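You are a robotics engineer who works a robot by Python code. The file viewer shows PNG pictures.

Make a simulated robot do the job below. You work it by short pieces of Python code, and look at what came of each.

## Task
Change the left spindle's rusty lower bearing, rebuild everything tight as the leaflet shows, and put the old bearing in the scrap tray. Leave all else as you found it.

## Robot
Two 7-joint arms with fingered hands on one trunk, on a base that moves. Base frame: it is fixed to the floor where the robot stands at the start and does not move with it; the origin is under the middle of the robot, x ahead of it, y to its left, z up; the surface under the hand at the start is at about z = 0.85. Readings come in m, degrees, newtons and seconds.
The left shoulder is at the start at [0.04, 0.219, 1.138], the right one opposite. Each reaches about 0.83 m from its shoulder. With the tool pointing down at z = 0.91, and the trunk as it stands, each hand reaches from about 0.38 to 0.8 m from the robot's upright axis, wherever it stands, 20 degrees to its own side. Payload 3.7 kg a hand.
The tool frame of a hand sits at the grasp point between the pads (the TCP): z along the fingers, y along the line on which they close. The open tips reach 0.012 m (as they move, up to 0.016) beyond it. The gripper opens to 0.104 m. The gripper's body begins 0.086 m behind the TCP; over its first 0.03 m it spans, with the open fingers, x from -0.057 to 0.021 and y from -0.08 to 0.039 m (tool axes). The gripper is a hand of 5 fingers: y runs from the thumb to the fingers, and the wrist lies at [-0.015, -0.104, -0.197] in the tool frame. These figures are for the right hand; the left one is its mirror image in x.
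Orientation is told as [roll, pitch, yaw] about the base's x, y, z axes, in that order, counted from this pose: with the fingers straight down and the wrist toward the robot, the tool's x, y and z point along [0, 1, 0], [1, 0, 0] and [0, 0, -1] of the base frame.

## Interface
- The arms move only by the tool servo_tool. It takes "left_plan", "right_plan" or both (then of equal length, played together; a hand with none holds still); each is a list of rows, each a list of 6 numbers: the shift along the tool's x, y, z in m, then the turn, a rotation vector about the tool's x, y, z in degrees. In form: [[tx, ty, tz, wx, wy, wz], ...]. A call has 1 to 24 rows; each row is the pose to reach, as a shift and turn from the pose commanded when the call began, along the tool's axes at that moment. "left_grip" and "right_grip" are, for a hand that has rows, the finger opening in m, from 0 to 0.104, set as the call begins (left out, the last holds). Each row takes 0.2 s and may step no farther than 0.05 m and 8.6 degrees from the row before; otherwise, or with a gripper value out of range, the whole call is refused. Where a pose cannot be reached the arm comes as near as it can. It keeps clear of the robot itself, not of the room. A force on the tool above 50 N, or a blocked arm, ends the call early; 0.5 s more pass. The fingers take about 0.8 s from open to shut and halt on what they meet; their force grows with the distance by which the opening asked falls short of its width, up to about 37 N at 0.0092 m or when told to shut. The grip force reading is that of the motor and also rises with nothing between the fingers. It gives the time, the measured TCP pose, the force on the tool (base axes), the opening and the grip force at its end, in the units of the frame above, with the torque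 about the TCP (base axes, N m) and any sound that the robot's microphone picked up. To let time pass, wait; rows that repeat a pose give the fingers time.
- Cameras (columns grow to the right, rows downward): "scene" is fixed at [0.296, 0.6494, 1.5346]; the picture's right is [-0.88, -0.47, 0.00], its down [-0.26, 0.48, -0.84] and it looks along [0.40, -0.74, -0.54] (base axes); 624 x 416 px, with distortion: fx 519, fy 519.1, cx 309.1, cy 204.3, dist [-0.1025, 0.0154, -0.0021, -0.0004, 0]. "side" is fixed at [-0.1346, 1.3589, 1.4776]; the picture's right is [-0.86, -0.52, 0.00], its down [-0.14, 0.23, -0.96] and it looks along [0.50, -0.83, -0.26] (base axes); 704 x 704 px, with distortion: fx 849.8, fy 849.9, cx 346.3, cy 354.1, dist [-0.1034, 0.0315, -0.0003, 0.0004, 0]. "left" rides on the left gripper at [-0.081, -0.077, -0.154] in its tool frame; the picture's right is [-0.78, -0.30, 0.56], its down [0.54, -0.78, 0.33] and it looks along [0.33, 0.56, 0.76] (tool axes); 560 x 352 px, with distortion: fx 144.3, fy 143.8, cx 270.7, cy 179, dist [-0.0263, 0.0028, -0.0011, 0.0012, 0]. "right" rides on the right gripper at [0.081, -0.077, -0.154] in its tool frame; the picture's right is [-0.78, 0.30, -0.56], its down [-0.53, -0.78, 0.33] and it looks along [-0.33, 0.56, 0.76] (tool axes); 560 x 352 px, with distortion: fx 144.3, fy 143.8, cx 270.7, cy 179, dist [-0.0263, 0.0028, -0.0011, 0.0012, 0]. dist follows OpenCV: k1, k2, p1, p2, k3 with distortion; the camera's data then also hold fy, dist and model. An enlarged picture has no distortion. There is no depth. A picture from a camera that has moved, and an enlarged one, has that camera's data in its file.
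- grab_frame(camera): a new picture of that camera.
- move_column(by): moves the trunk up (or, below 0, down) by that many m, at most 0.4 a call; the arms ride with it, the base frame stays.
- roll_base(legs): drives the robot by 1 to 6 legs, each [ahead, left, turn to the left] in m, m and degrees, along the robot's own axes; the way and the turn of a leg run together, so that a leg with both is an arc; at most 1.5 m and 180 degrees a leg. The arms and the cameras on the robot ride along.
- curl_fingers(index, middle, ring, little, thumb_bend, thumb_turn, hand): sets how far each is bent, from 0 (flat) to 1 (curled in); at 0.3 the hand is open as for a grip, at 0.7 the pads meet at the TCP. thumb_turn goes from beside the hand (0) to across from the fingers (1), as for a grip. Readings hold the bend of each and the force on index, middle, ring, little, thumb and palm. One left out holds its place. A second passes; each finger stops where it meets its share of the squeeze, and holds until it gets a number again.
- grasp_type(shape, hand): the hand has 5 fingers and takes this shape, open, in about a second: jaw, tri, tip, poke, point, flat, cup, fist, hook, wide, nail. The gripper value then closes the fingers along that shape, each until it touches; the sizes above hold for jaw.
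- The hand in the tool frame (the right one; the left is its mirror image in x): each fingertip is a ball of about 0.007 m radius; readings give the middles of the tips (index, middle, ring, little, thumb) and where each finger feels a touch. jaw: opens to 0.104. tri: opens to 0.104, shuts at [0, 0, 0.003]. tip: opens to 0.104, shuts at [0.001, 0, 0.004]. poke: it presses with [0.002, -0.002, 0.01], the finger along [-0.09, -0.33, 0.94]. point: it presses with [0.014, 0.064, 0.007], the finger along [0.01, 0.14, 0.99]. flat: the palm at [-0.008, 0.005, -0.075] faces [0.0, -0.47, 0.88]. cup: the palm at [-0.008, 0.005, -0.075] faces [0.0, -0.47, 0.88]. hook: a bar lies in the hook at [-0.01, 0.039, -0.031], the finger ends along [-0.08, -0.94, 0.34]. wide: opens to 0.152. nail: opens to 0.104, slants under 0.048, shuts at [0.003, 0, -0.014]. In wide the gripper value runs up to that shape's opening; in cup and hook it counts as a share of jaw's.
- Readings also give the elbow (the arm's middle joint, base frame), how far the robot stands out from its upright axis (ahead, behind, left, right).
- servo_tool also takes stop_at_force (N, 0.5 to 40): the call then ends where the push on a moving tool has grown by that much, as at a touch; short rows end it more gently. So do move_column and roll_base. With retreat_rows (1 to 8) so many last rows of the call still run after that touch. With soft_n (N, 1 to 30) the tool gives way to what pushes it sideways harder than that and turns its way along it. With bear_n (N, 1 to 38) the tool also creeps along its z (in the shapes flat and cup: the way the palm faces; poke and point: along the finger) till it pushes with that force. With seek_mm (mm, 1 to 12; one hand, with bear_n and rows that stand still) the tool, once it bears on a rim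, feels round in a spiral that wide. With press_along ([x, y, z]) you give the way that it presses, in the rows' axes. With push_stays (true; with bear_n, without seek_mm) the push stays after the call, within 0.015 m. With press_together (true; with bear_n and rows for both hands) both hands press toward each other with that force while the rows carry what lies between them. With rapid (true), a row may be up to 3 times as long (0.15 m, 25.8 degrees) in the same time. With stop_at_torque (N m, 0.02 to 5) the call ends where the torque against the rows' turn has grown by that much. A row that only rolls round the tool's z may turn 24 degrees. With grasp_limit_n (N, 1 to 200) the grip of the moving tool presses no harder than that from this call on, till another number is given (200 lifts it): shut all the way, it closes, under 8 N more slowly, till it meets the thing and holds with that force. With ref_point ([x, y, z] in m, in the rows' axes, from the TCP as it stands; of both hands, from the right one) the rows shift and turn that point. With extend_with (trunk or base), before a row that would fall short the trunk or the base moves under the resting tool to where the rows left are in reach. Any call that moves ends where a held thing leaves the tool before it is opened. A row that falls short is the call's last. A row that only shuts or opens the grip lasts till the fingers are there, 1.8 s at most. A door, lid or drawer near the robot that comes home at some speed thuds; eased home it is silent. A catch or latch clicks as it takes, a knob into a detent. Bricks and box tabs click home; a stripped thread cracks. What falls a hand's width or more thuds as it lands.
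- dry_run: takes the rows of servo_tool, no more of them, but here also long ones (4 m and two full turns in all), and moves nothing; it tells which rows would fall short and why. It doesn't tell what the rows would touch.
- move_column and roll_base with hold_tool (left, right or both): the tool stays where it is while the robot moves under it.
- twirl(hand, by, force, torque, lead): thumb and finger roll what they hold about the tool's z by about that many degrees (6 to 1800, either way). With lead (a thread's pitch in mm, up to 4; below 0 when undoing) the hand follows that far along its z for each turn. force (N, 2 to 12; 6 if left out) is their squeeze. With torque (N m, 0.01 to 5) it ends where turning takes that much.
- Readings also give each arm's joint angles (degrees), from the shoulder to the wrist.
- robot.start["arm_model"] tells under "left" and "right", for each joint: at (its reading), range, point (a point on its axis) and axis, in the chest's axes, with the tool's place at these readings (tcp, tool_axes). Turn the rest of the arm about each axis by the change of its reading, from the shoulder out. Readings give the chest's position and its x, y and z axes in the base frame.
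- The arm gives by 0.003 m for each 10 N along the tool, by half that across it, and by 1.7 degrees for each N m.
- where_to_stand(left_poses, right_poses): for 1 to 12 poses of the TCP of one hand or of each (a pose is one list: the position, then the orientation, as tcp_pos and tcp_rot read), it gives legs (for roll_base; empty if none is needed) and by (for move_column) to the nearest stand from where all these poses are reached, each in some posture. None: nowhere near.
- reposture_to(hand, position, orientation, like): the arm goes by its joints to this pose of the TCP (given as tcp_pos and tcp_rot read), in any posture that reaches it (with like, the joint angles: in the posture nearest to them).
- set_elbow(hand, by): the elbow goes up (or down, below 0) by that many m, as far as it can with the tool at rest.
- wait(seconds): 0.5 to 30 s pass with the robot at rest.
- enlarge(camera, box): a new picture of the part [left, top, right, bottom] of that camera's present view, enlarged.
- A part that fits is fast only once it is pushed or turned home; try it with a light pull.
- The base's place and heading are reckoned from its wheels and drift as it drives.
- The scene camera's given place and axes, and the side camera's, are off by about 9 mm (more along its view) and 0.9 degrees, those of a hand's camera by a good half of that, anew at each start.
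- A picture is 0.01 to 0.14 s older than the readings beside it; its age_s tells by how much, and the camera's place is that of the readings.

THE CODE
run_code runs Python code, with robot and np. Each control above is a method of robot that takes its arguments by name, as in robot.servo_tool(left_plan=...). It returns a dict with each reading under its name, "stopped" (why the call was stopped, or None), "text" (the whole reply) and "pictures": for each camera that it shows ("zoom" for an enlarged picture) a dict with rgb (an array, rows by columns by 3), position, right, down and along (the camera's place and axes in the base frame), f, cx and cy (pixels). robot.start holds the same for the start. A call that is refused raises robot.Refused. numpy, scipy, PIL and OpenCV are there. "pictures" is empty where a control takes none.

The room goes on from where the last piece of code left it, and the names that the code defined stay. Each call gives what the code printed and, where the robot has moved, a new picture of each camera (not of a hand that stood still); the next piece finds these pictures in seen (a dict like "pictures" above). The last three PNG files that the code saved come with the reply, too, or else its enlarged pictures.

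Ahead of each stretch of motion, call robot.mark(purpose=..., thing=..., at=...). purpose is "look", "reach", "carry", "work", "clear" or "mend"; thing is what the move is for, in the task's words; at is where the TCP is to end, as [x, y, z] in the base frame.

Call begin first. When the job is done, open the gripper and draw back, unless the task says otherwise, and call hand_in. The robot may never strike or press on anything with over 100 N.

Request:
begin()

```text
The code runs in /workdir/runs/start0.
time_s: 0.0
left_tcp_pos: [0.5082, 0.0885, 1.2086]
left_tcp_rot: [0.0, 0.0, 0.1]
left_wrist_force: [-0.3, 0.8, -0.1]
left_torque: [-0.01, -0.02, 0.0]
left_opening: 0.1035
left_grasp_force: 0.0
left_shape: jaw
left_bend: [0.3, 0.3, 0.3, 0.3, 0.3, 0.97]
left_finger forces: [0.0, 0.1, 0.0, 0.1, 0.0, 0.0]
left_fingertips: [[-0.0055, 0.0582, 0.003], [0.0108, 0.0594, 0.0042], [0.028, 0.0605, 0.0001], [0.0432, 0.0572, -0.0188], [-0.0001, -0.0583, 0.0025]]
left_joint angles: [108.1, 23.7, -62.4, 88.6, 71.3, -108.4, 57.7]
left_elbow: [0.3212, 0.33, 1.2378]
right_tcp_pos: [0.5105, -0.2874, 1.1855]
right_tcp_rot: [-0.1, 0.0, 0.1]
right_wrist_force: [0.1, 0.1, 0.1]
right_torque: [-0.01, 0.02, 0.0]
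right_opening: 0.1037
right_grasp_force: 0.1
right_shape: jaw
right_bend: [0.3, 0.3, 0.3, 0.3, 0.3, 0.97]
right_finger forces: [0.0, 0.0, 0.1, 0.0, 0.0, 0.0]
right_fingertips: [[0.006, 0.0582, 0.0035], [-0.0119, 0.0587, 0.0042], [-0.028, 0.0596, 0.0001], [-0.0425, 0.0571, -0.0182], [0.0002, -0.058, 0.0024]]
right_joint angles: [95.8, 48.5, -48.4, 94.0, -109.8, 107.4, -145.1]
right_elbow: [0.2584, -0.4472, 1.1734]
trunk travel left (down, up): [-0.375, 0.096]
robot x, y, heading: [-0.0001, 0.0009, 0.1]
stands out: [0.586, 0.359, 0.405, 0.527]
chest position: [0.0023, -0.0013, 1.1366]
chest axes: [[1.0, 0.0, -0.0024], [0.0, 1.0, 0.0009], [0.0024, -0.0009, 1.0]]
at 0 s; pictures: scene, right, left, side
```

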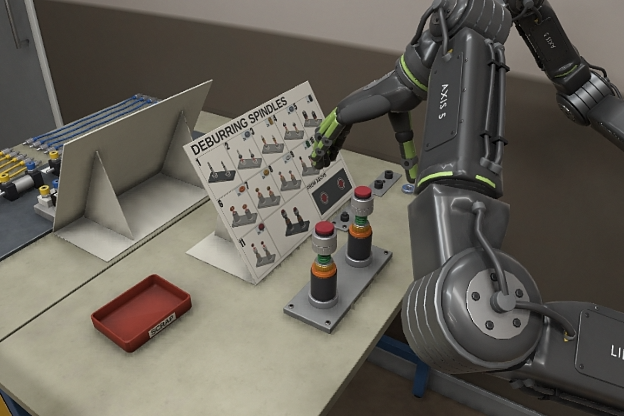

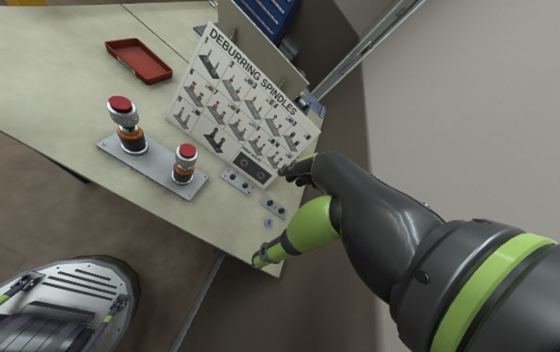

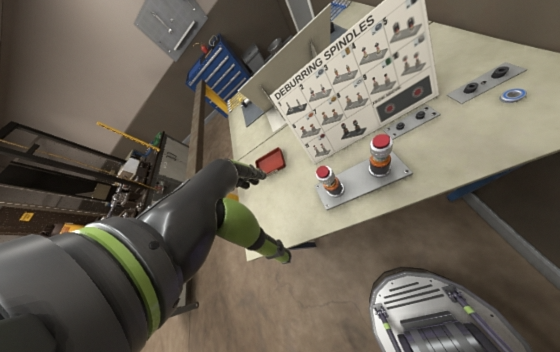

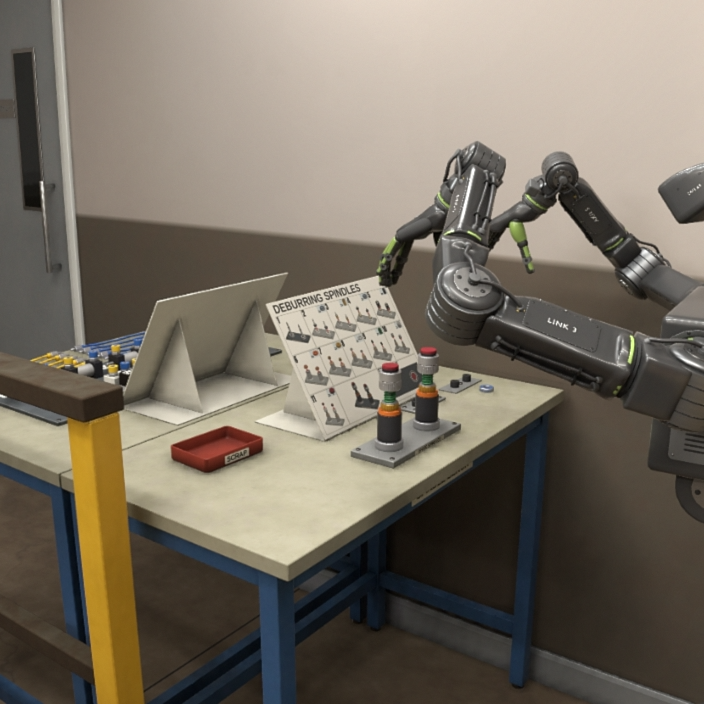

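```python
from PIL import Image
import cv2
def save(p,name):
    Image.fromarray(np.asarray(p['rgb']).astype(np.uint8)).save(name)
r=robot.enlarge(camera='scene',box=[180,75,360,290])
p=r['pictures']['zoom']; print(p['rgb'].shape, {k:v for k,v in p.items() if k!='rgb'})
save(p,'a.png')
r=robot.enlarge(camera='scene',box=[275,165,425,340])
save(r['pictures']['zoom'],'b.png')
r=robot.enlarge(camera='left',box=[265,0,445,170])
save(r['pictures']['zoom'],'c.png')
print(robot.start.keys())
print(robot.start['arm_model'])
```

```text
(414, 624, 3) {'position': array([0.296 , 0.6494, 1.5346]), 'right': array([-0.8812, -0.4728,  0.    ]), 'down': array([-0.2553,  0.4758, -0.8417]), 'along': array([ 0.398 , -0.7416, -0.54  ]), 'f': 988.7, 'cx': 387.4, 'cy': 248.7, 'age_s': 0.057}
dict_keys(['stopped', 'text', 'time_s', 'left_tcp_pos', 'left_tcp_rot', 'left_wrist_force', 'left_torque', 'left_opening', 'left_grasp_force', 'left_shape', 'left_bend', 'left_finger forces', 'left_fingertips', 'left_joint angles', 'left_elbow', 'right_tcp_pos', 'right_tcp_rot', 'right_wrist_force', 'right_torque', 'right_opening', 'right_grasp_force', 'right_shape', 'right_bend', 'right_finger forces', 'right_fingertips', 'right_joint angles', 'right_elbow', 'trunk travel left (down, up)', 'robot x, y, heading', 'stands out', 'chest position', 'chest axes', 'pictures', 'arm_model'])
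{'left': {'at': [108.15, 23.69, -62.41, 88.58, 71.29, -108.4, 57.68], 'range': [[-66.0, 170.0], [-23.0, 147.0], [-147.0, 147.0], [2.0, 144.0], [-164.0, 164.0], [-115.0, 115.0], [-172.0, 172.0]], 'point': [[0.0373, 0.1517, 0.0005], [0.0373, 0.2202, 0.0005], [0.12, 0.2584, 0.0278], [0.3169, 0.3315, 0.1025], [0.3543, 0.2649, 0.1604], [0.397, 0.1054, 0.2718], [0.4302, 0.1054, 0.2279]], 'axis': [[0.0, -1.0, 0.0009], [-0.3138, 0.0009, 0.9495], [-0.8695, -0.402, -0.287], [0.4548, -0.4249, -0.7827], [-0.2143, 0.8009, -0.5592], [-0.6729, -0.536, -0.5098], [-0.6042, 0.0007, 0.7968]], 'slides': [False, False, False, False, False, False, False], 'tcp': [0.502, 0.0902, 0.0748], 'tool_axes': [[-0.0009, 1.0, -0.0015], [1.0, 0.0009, 0.003], [0.003, -0.0015, -1.0]]}, 'right': {'at': [95.84, 48.54, -48.45, 93.98, -109.83, 107.43, -145.08], 'range': [[-66.0, 170.0], [-23.0, 147.0], [-147.0, 147.0], [2.0, 144.0], [-164.0, 164.0], [-115.0, 115.0], [-172.0, 172.0]], 'point': [[0.0373, -0.1496, 0.0008], [0.0373, -0.2181, 0.0009], [0.0999, -0.2894, 0.0075], [0.2559, -0.4459, 0.0373], [0.3111, -0.4089, 0.1063], [0.3991, -0.3, 0.2479], [0.4324, -0.3, 0.2041]], 'axis': [[0.0, -1.0, 0.0009], [0.1041, -0.0009, -0.9946], [0.6585, -0.7494, 0.0696], [-0.5723, -0.4385, 0.693], [0.4419, 0.547, 0.711], [-0.4558, 0.8196, -0.3472], [0.6048, -0.0011, -0.7964]], 'slides': [False, False, False, False, False, False, False], 'tcp': [0.5043, -0.2852, 0.051], 'tool_axes': [[0.0002, 1.0, -0.0012], [1.0, -0.0002, 0.0038], [0.0038, -0.0012, -1.0]]}}
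at 0 s; pictures: a.png, b.png, c.png
```

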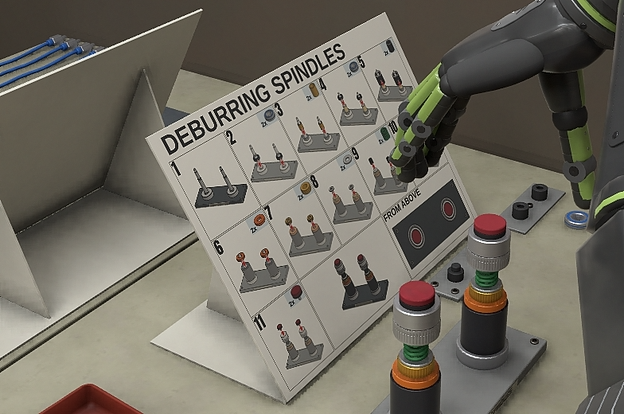

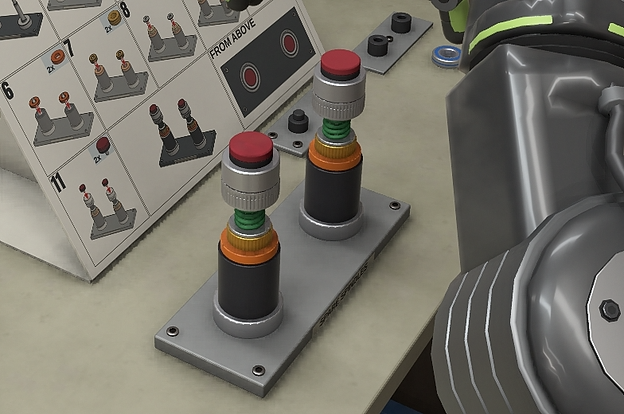

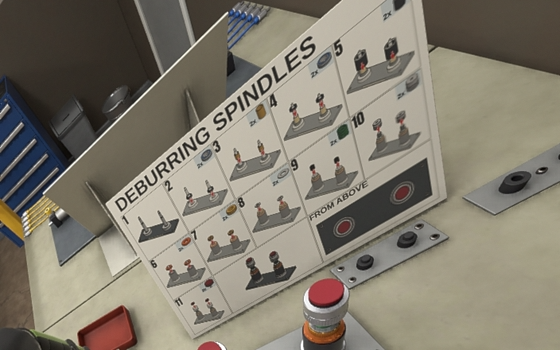

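```python
def zoom(cam,box,name=None,scale=1.0):
    r=robot.enlarge(camera=cam,box=box)
    p=r['pictures']['zoom']
    if name:
        im=Image.fromarray(np.asarray(p['rgb']).astype(np.uint8))
        if scale!=1: im=im.resize((int(im.width*scale),int(im.height*scale)),Image.LANCZOS)
        im.save(name)
    return p
zoom('scene',[190,115,280,190],'a.png',2)
zoom('scene',[245,90,335,160],'b.png',2)
zoom('scene',[205,160,300,230],'c.png',2)
```

```text
at 0 s; pictures: a.png, b.png, c.png
```

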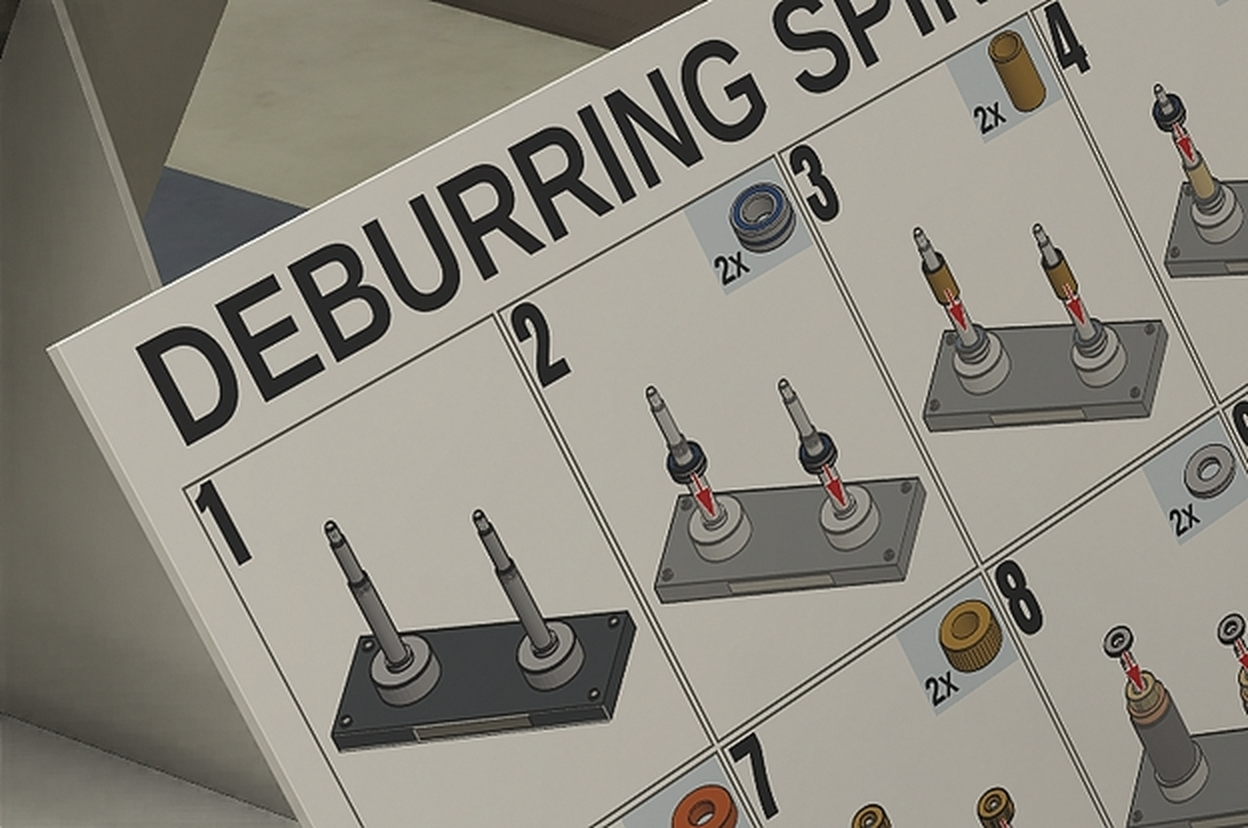

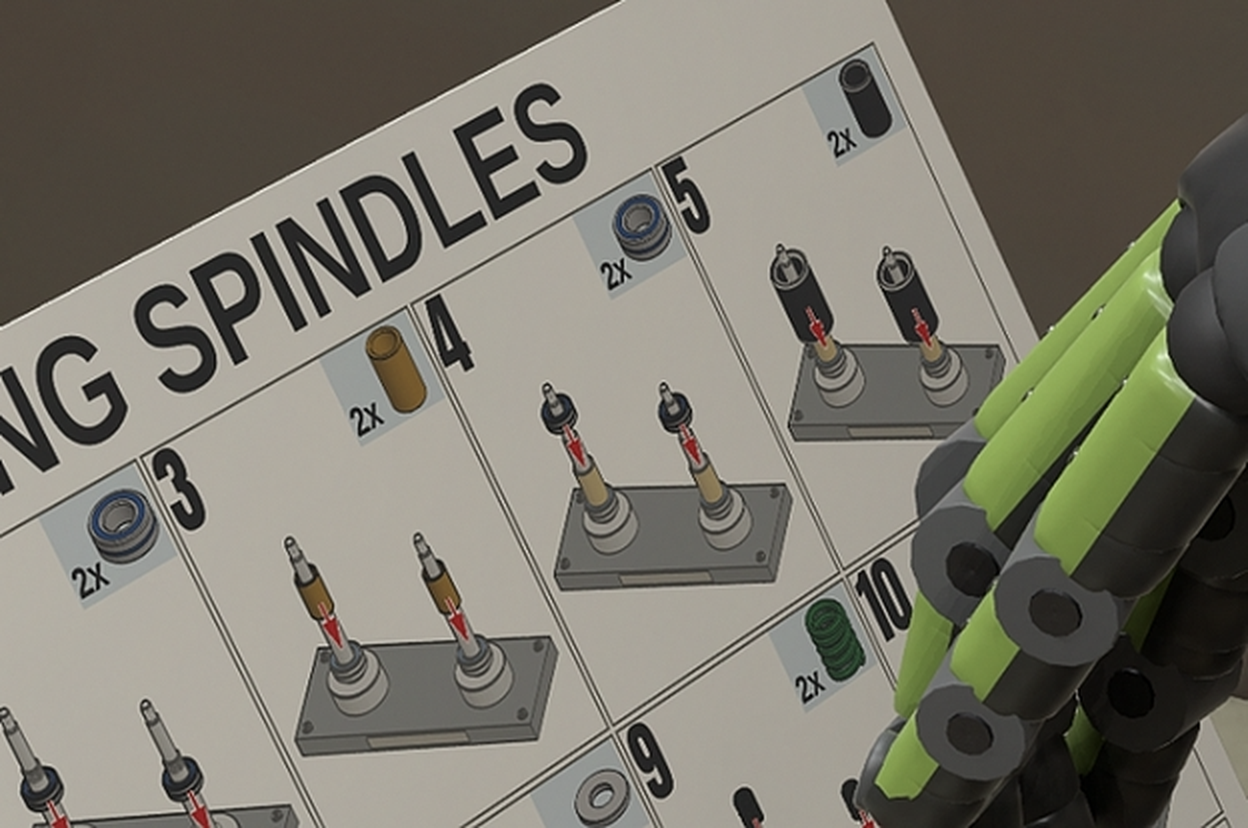

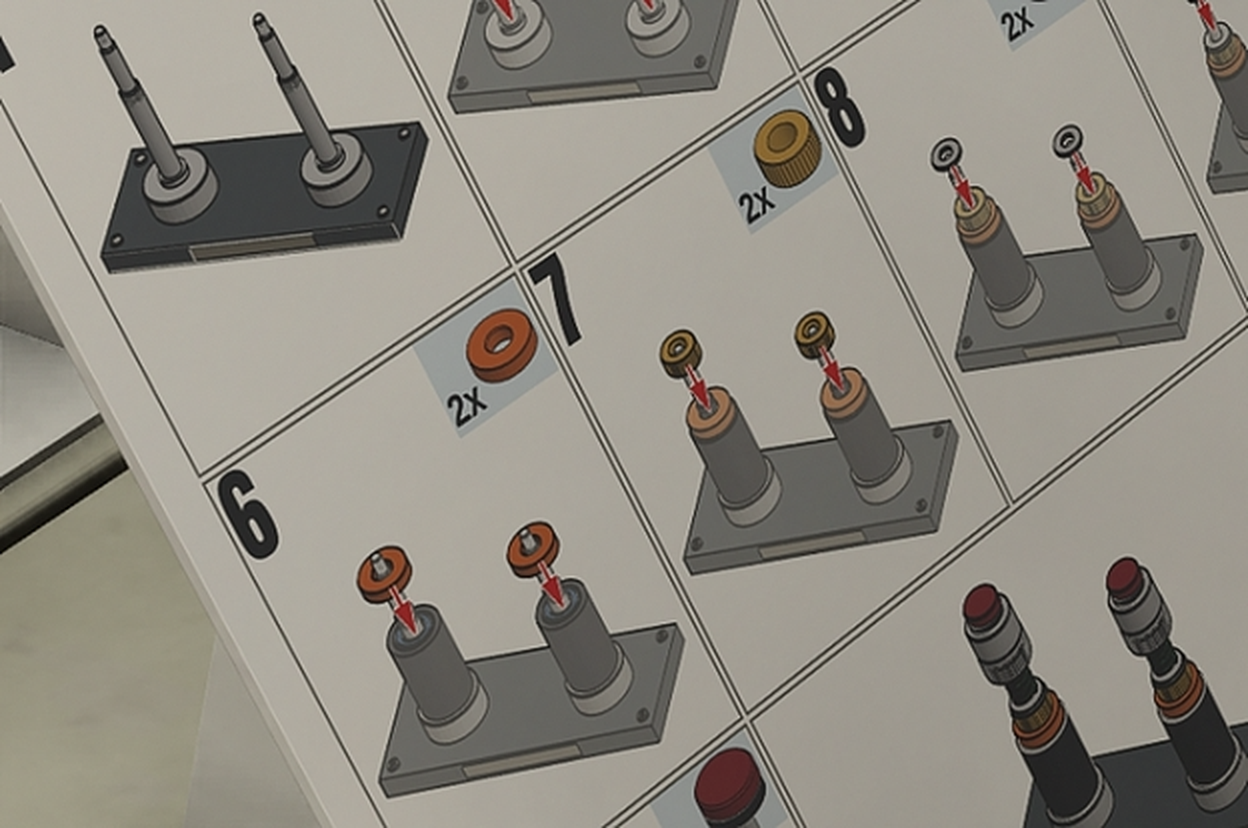

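```python
zoom('side',[265,280,375,390],'a.png',1.6)
zoom('side',[320,270,430,380],'b.png',1.6)
zoom('side',[290,340,400,450],'c.png',1.6)
```

```text
at 0 s; pictures: a.png, b.png, c.png
```

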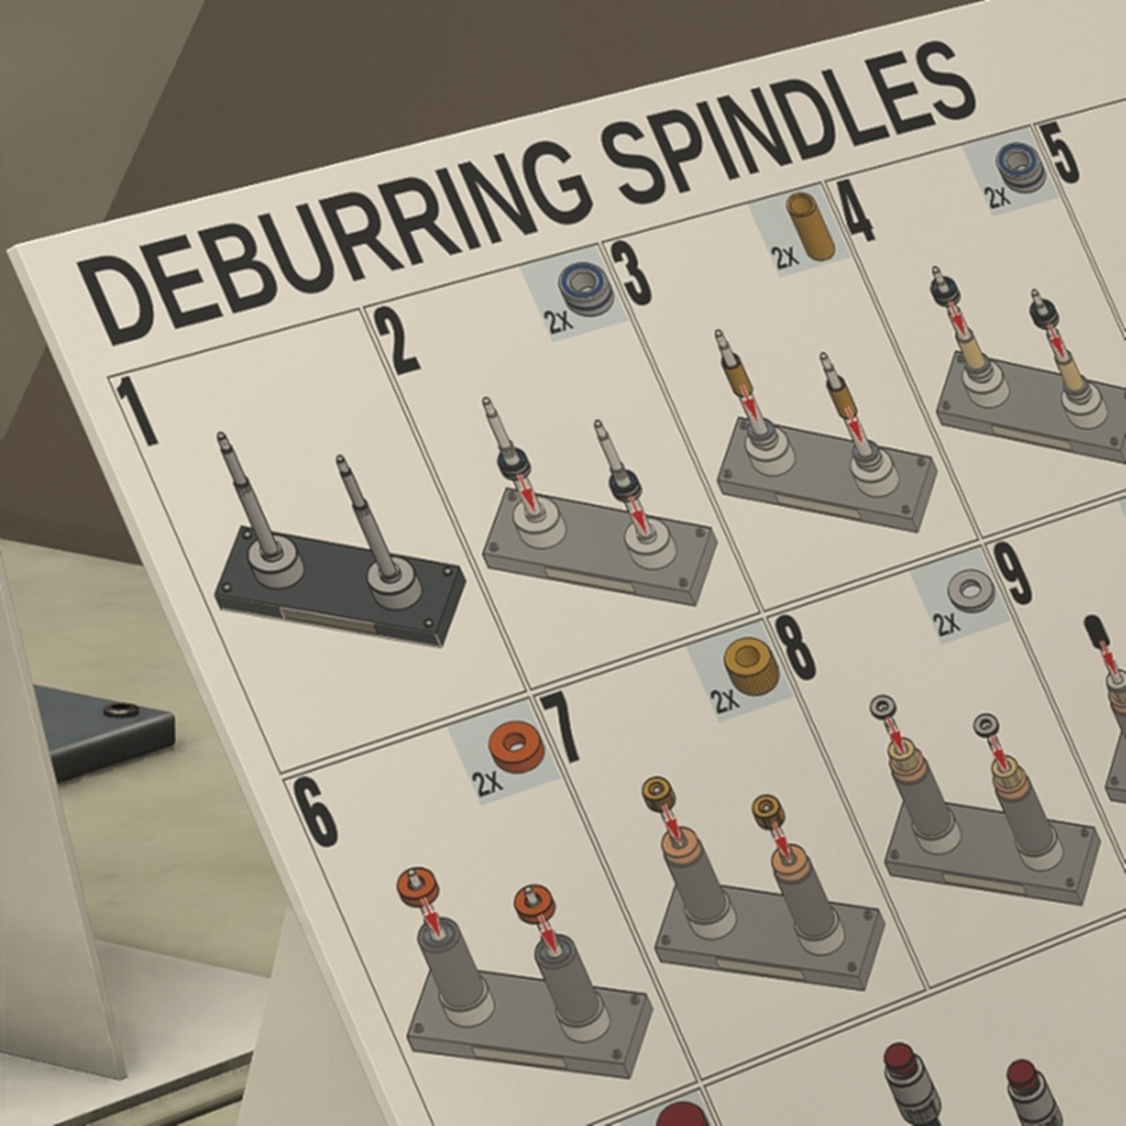

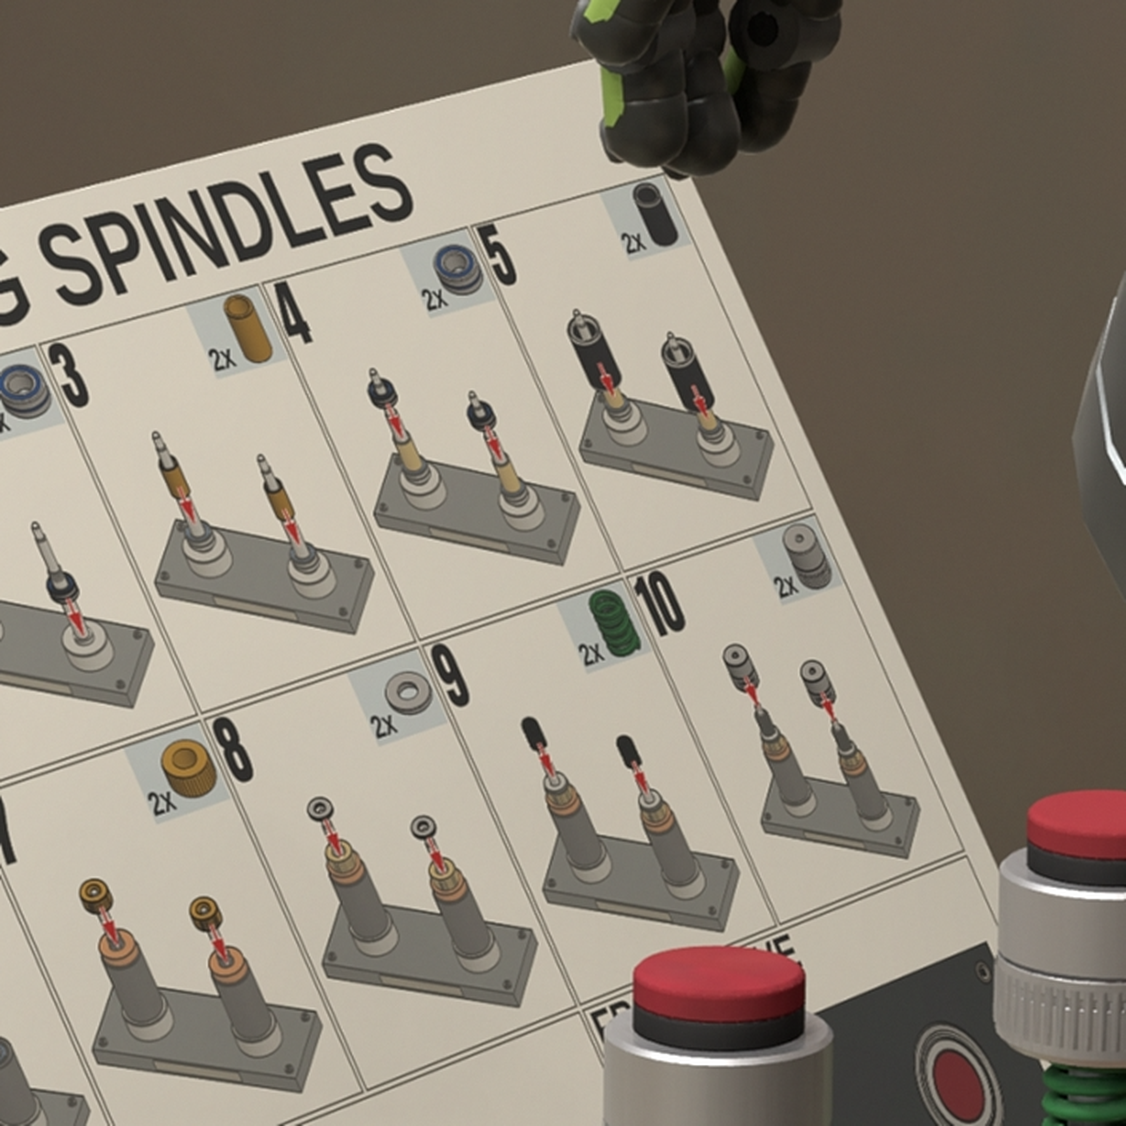

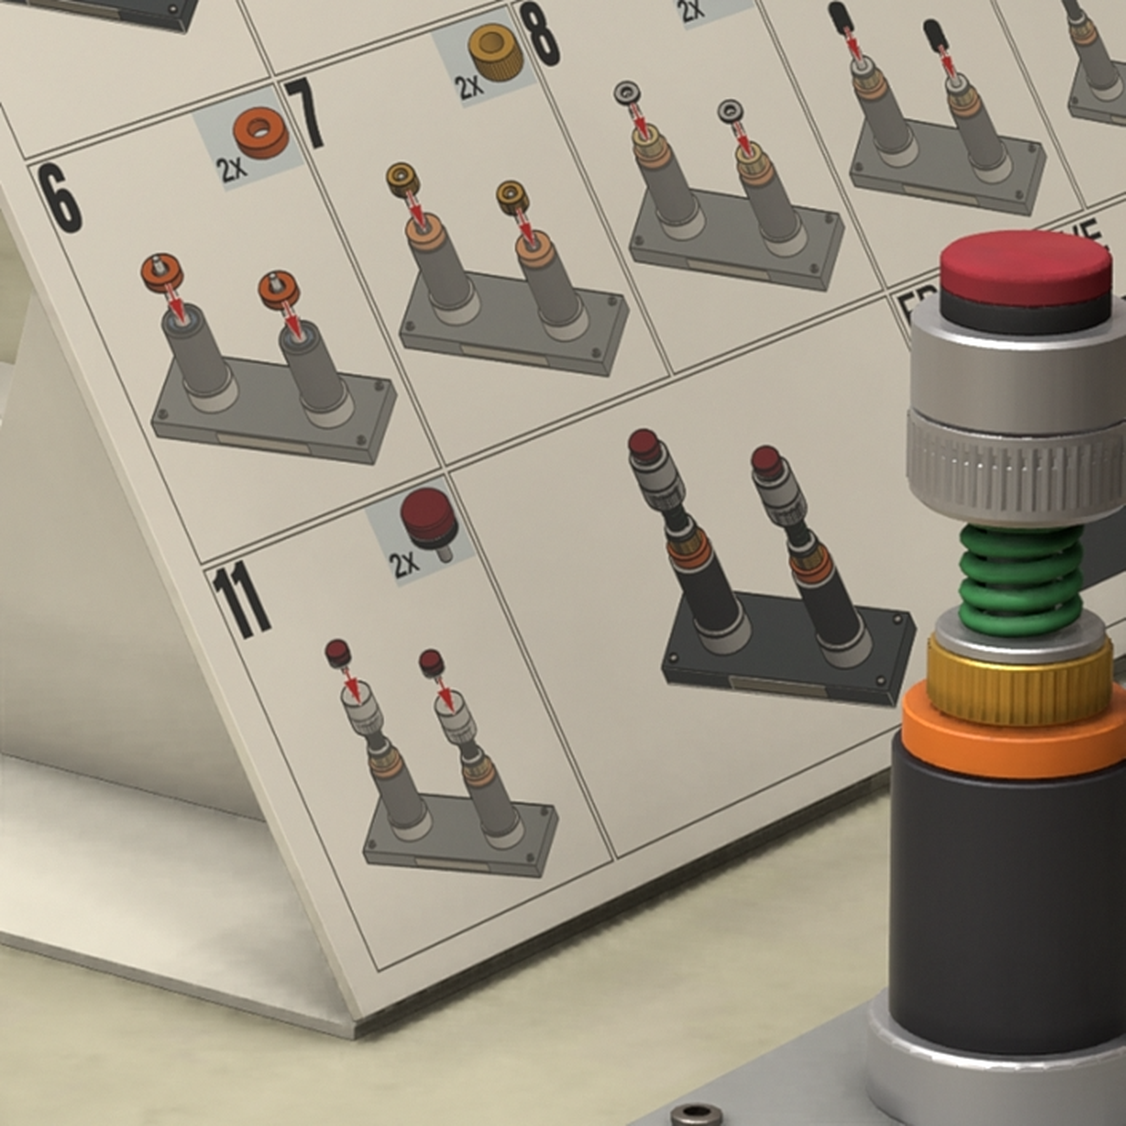

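```python
zoom('side',[340,345,465,470],'a.png',1.6)
zoom('side',[400,340,510,450],'b.png',1.6)
zoom('scene',[325,160,425,235],'c.png',2)
```

```text
at 0 s; pictures: a.png, b.png, c.png
```

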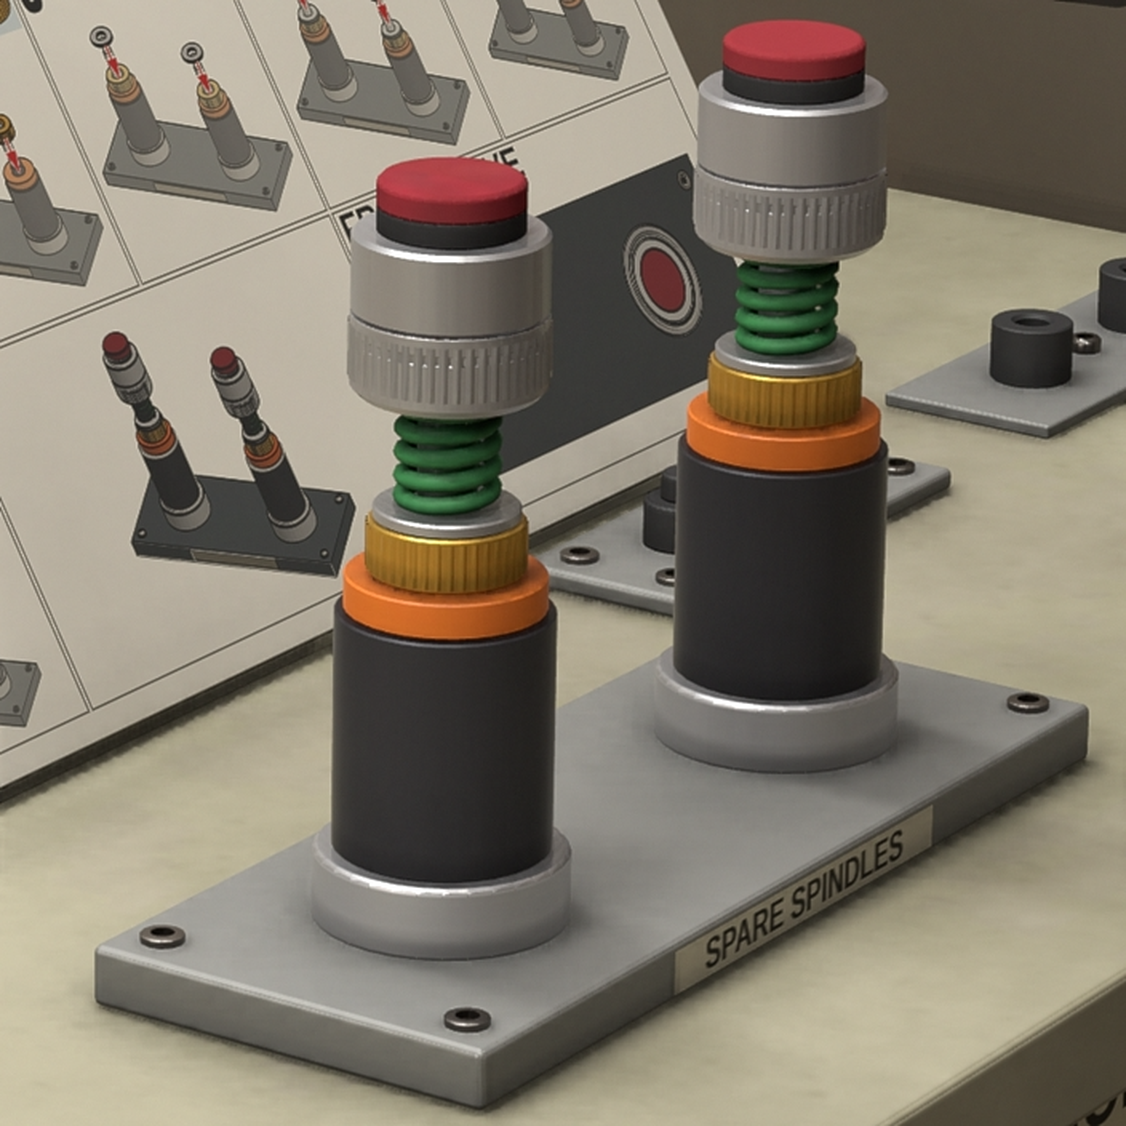

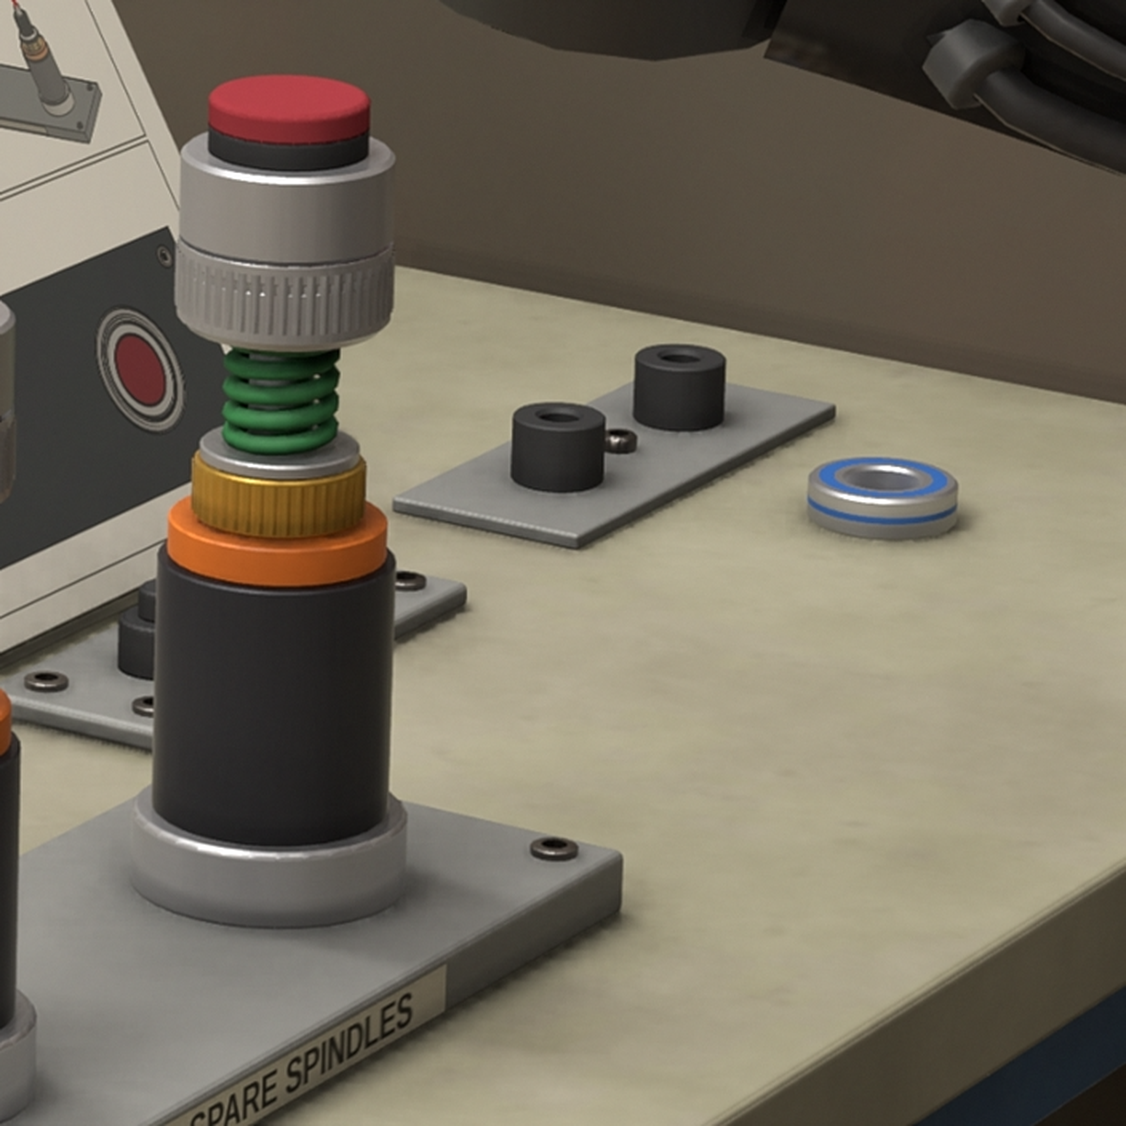

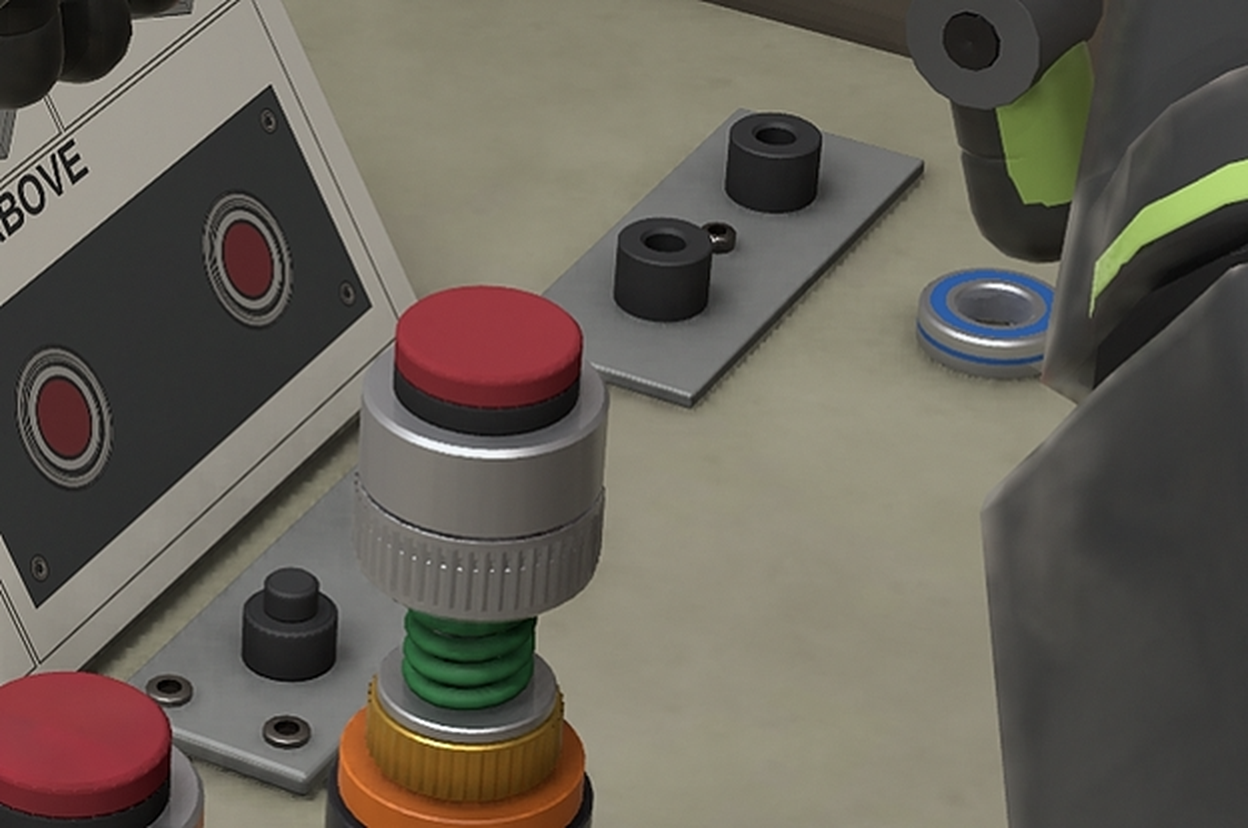

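```python
zoom('left',[440,55,540,118],'a.png',2)
zoom('left',[365,95,455,152],'b.png',2)
zoom('right',[205,160,305,235],'c.png',2)
```

```text
at 0 s; pictures: a.png, b.png, c.png
```

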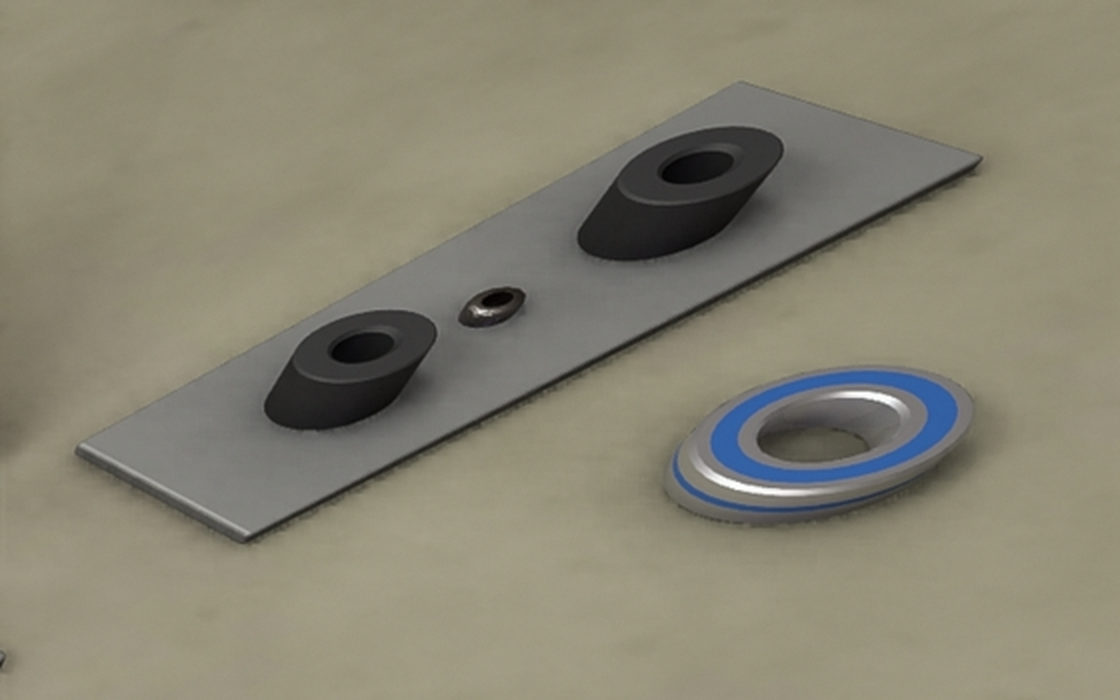

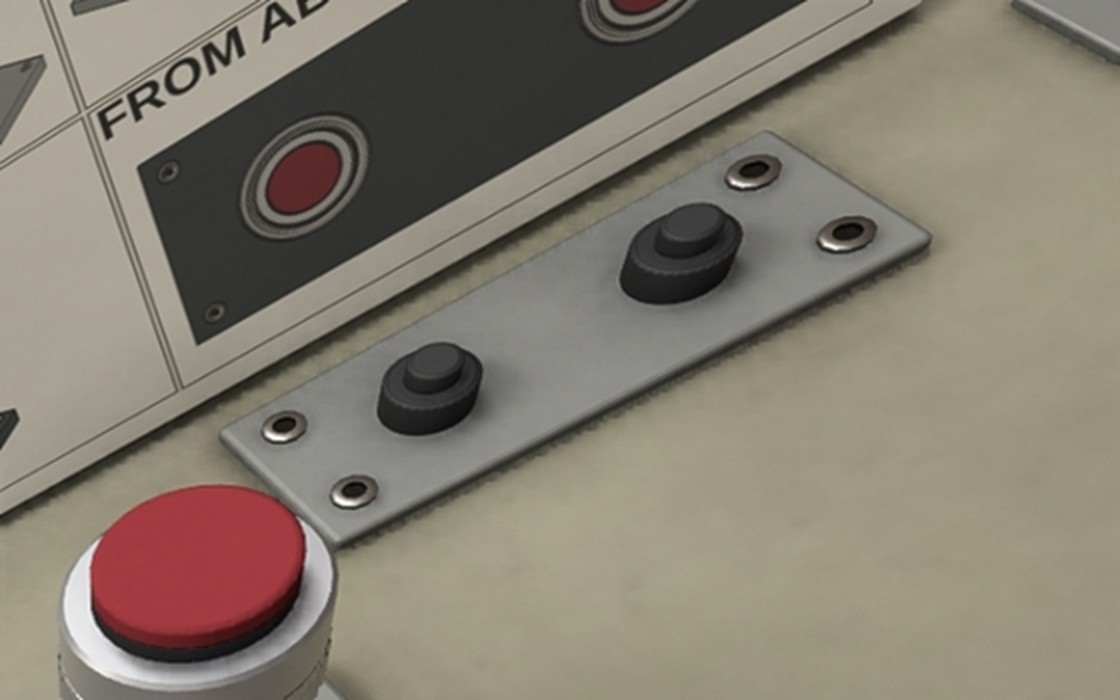

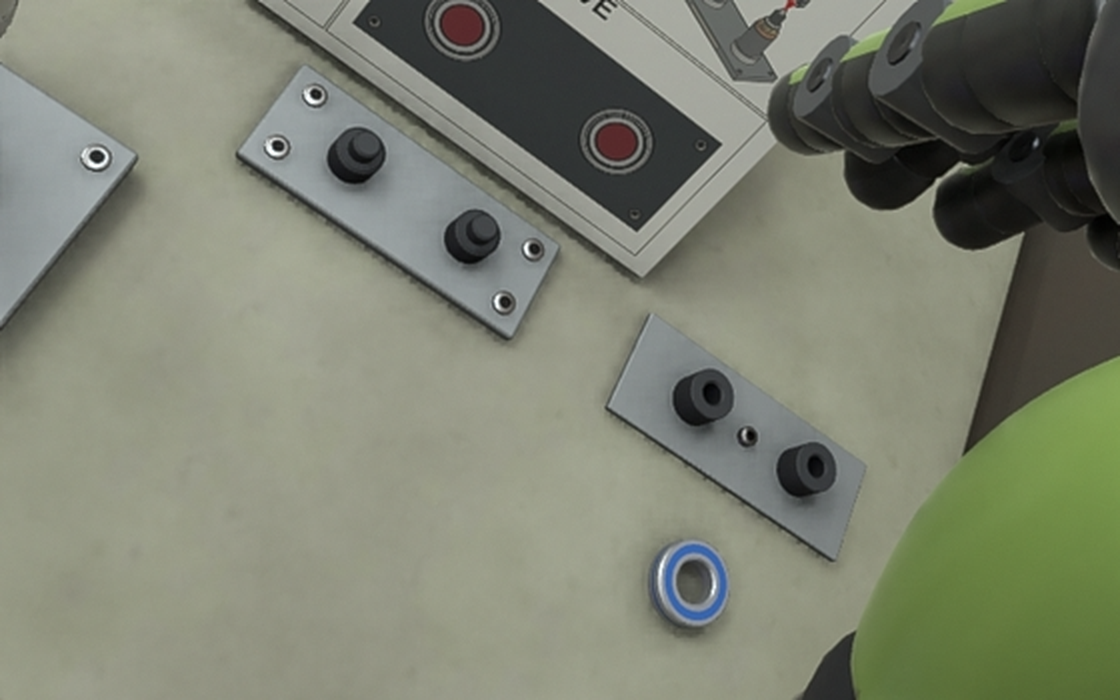

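```python
from scipy.spatial.transform import Rotation as Rot
from scipy.optimize import least_squares
np.set_printoptions(precision=4,suppress=True,linewidth=160)
for c,p in robot.start['pictures'].items():
    print(c,{k:v for k,v in p.items() if k!='rgb'})
Z={}
Z['L1']=zoom('left',[305,125,425,215],'a.png',2)
Z['R1']=zoom('right',[88,88,218,205],'b.png',2)
Z['S1']=zoom('scene',[275,180,405,340],'c.png',2)
for k in Z: print(k,{a:v for a,v in Z[k].items() if a!='rgb'})
```

```text
scene {'position': array([0.296 , 0.6494, 1.5346]), 'right': array([-0.8812, -0.4728,  0.    ]), 'down': array([-0.2553,  0.4758, -0.8417]), 'along': array([ 0.398 , -0.7416, -0.54  ]), 'f': 519.0, 'cx': 309.1, 'cy': 204.3, 'fy': 519.1, 'dist': array([-0.1025,  0.0154, -0.0021, -0.0004,  0.    ]), 'model': 'radial', 'age_s': 0.057}
right {'position': array([ 0.434 , -0.2069,  1.3401]), 'right': array([ 0.2967, -0.7765,  0.5559]), 'down': array([-0.7771, -0.5347, -0.3321]), 'along': array([ 0.555 , -0.3335, -0.762 ]), 'f': 144.3, 'cx': 270.7, 'cy': 179.0, 'fy': 143.8, 'dist': array([-0.0263,  0.0028, -0.0011,  0.0012,  0.    ]), 'model': 'radial', 'age_s': 0.052}
left {'position': array([0.4317, 0.0074, 1.3646]), 'right': array([-0.2955, -0.7768, -0.5561]), 'down': array([-0.7771,  0.534 , -0.3331]), 'along': array([ 0.5557,  0.3337, -0.7614]), 'f': 144.3, 'cx': 270.7, 'cy': 179.0, 'fy': 143.8, 'dist': array([-0.0263,  0.0028, -0.0011,  0.0012,  0.    ]), 'model': 'radial', 'age_s': 0.022}
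side {'position': array([-0.1346,  1.3589,  1.4776]), 'right': array([-0.8571, -0.5151,  0.    ]), 'down': array([-0.1356,  0.2256, -0.9647]), 'along': array([ 0.4969, -0.8269, -0.2633]), 'f': 849.8, 'cx': 346.3, 'cy': 354.1, 'fy': 849.9, 'dist': array([-0.1034,  0.0315, -0.0003,  0.0004,  0.    ]), 'model': 'radial', 'age_s': 0.071}
L1 {'position': array([0.4317, 0.0074, 1.3646]), 'right': array([-0.2955, -0.7768, -0.5561]), 'down': array([-0.7771,  0.534 , -0.3331]), 'along': array([ 0.5557,  0.3337, -0.7614]), 'f': 544.1, 'cx': -83.4, 'cy': 209.3, 'age_s': 0.022}
R1 {'position': array([ 0.434 , -0.2069,  1.3401]), 'right': array([ 0.2967, -0.7765,  0.5559]), 'down': array([-0.7771, -0.5347, -0.3321]), 'along': array([ 0.555 , -0.3335, -0.762 ]), 'f': 411.0, 'cx': 628.8, 'cy': 271.5, 'age_s': 0.052}
S1 {'position': array([0.296 , 0.6494, 1.5346]), 'right': array([-0.8812, -0.4728,  0.    ]), 'down': array([-0.2553,  0.4758, -0.8417]), 'along': array([ 0.398 , -0.7416, -0.54  ]), 'f': 1328.1, 'cx': 231.7, 'cy': 62.1, 'age_s': 0.057}
at 0 s; pictures: a.png, b.png, c.png
```

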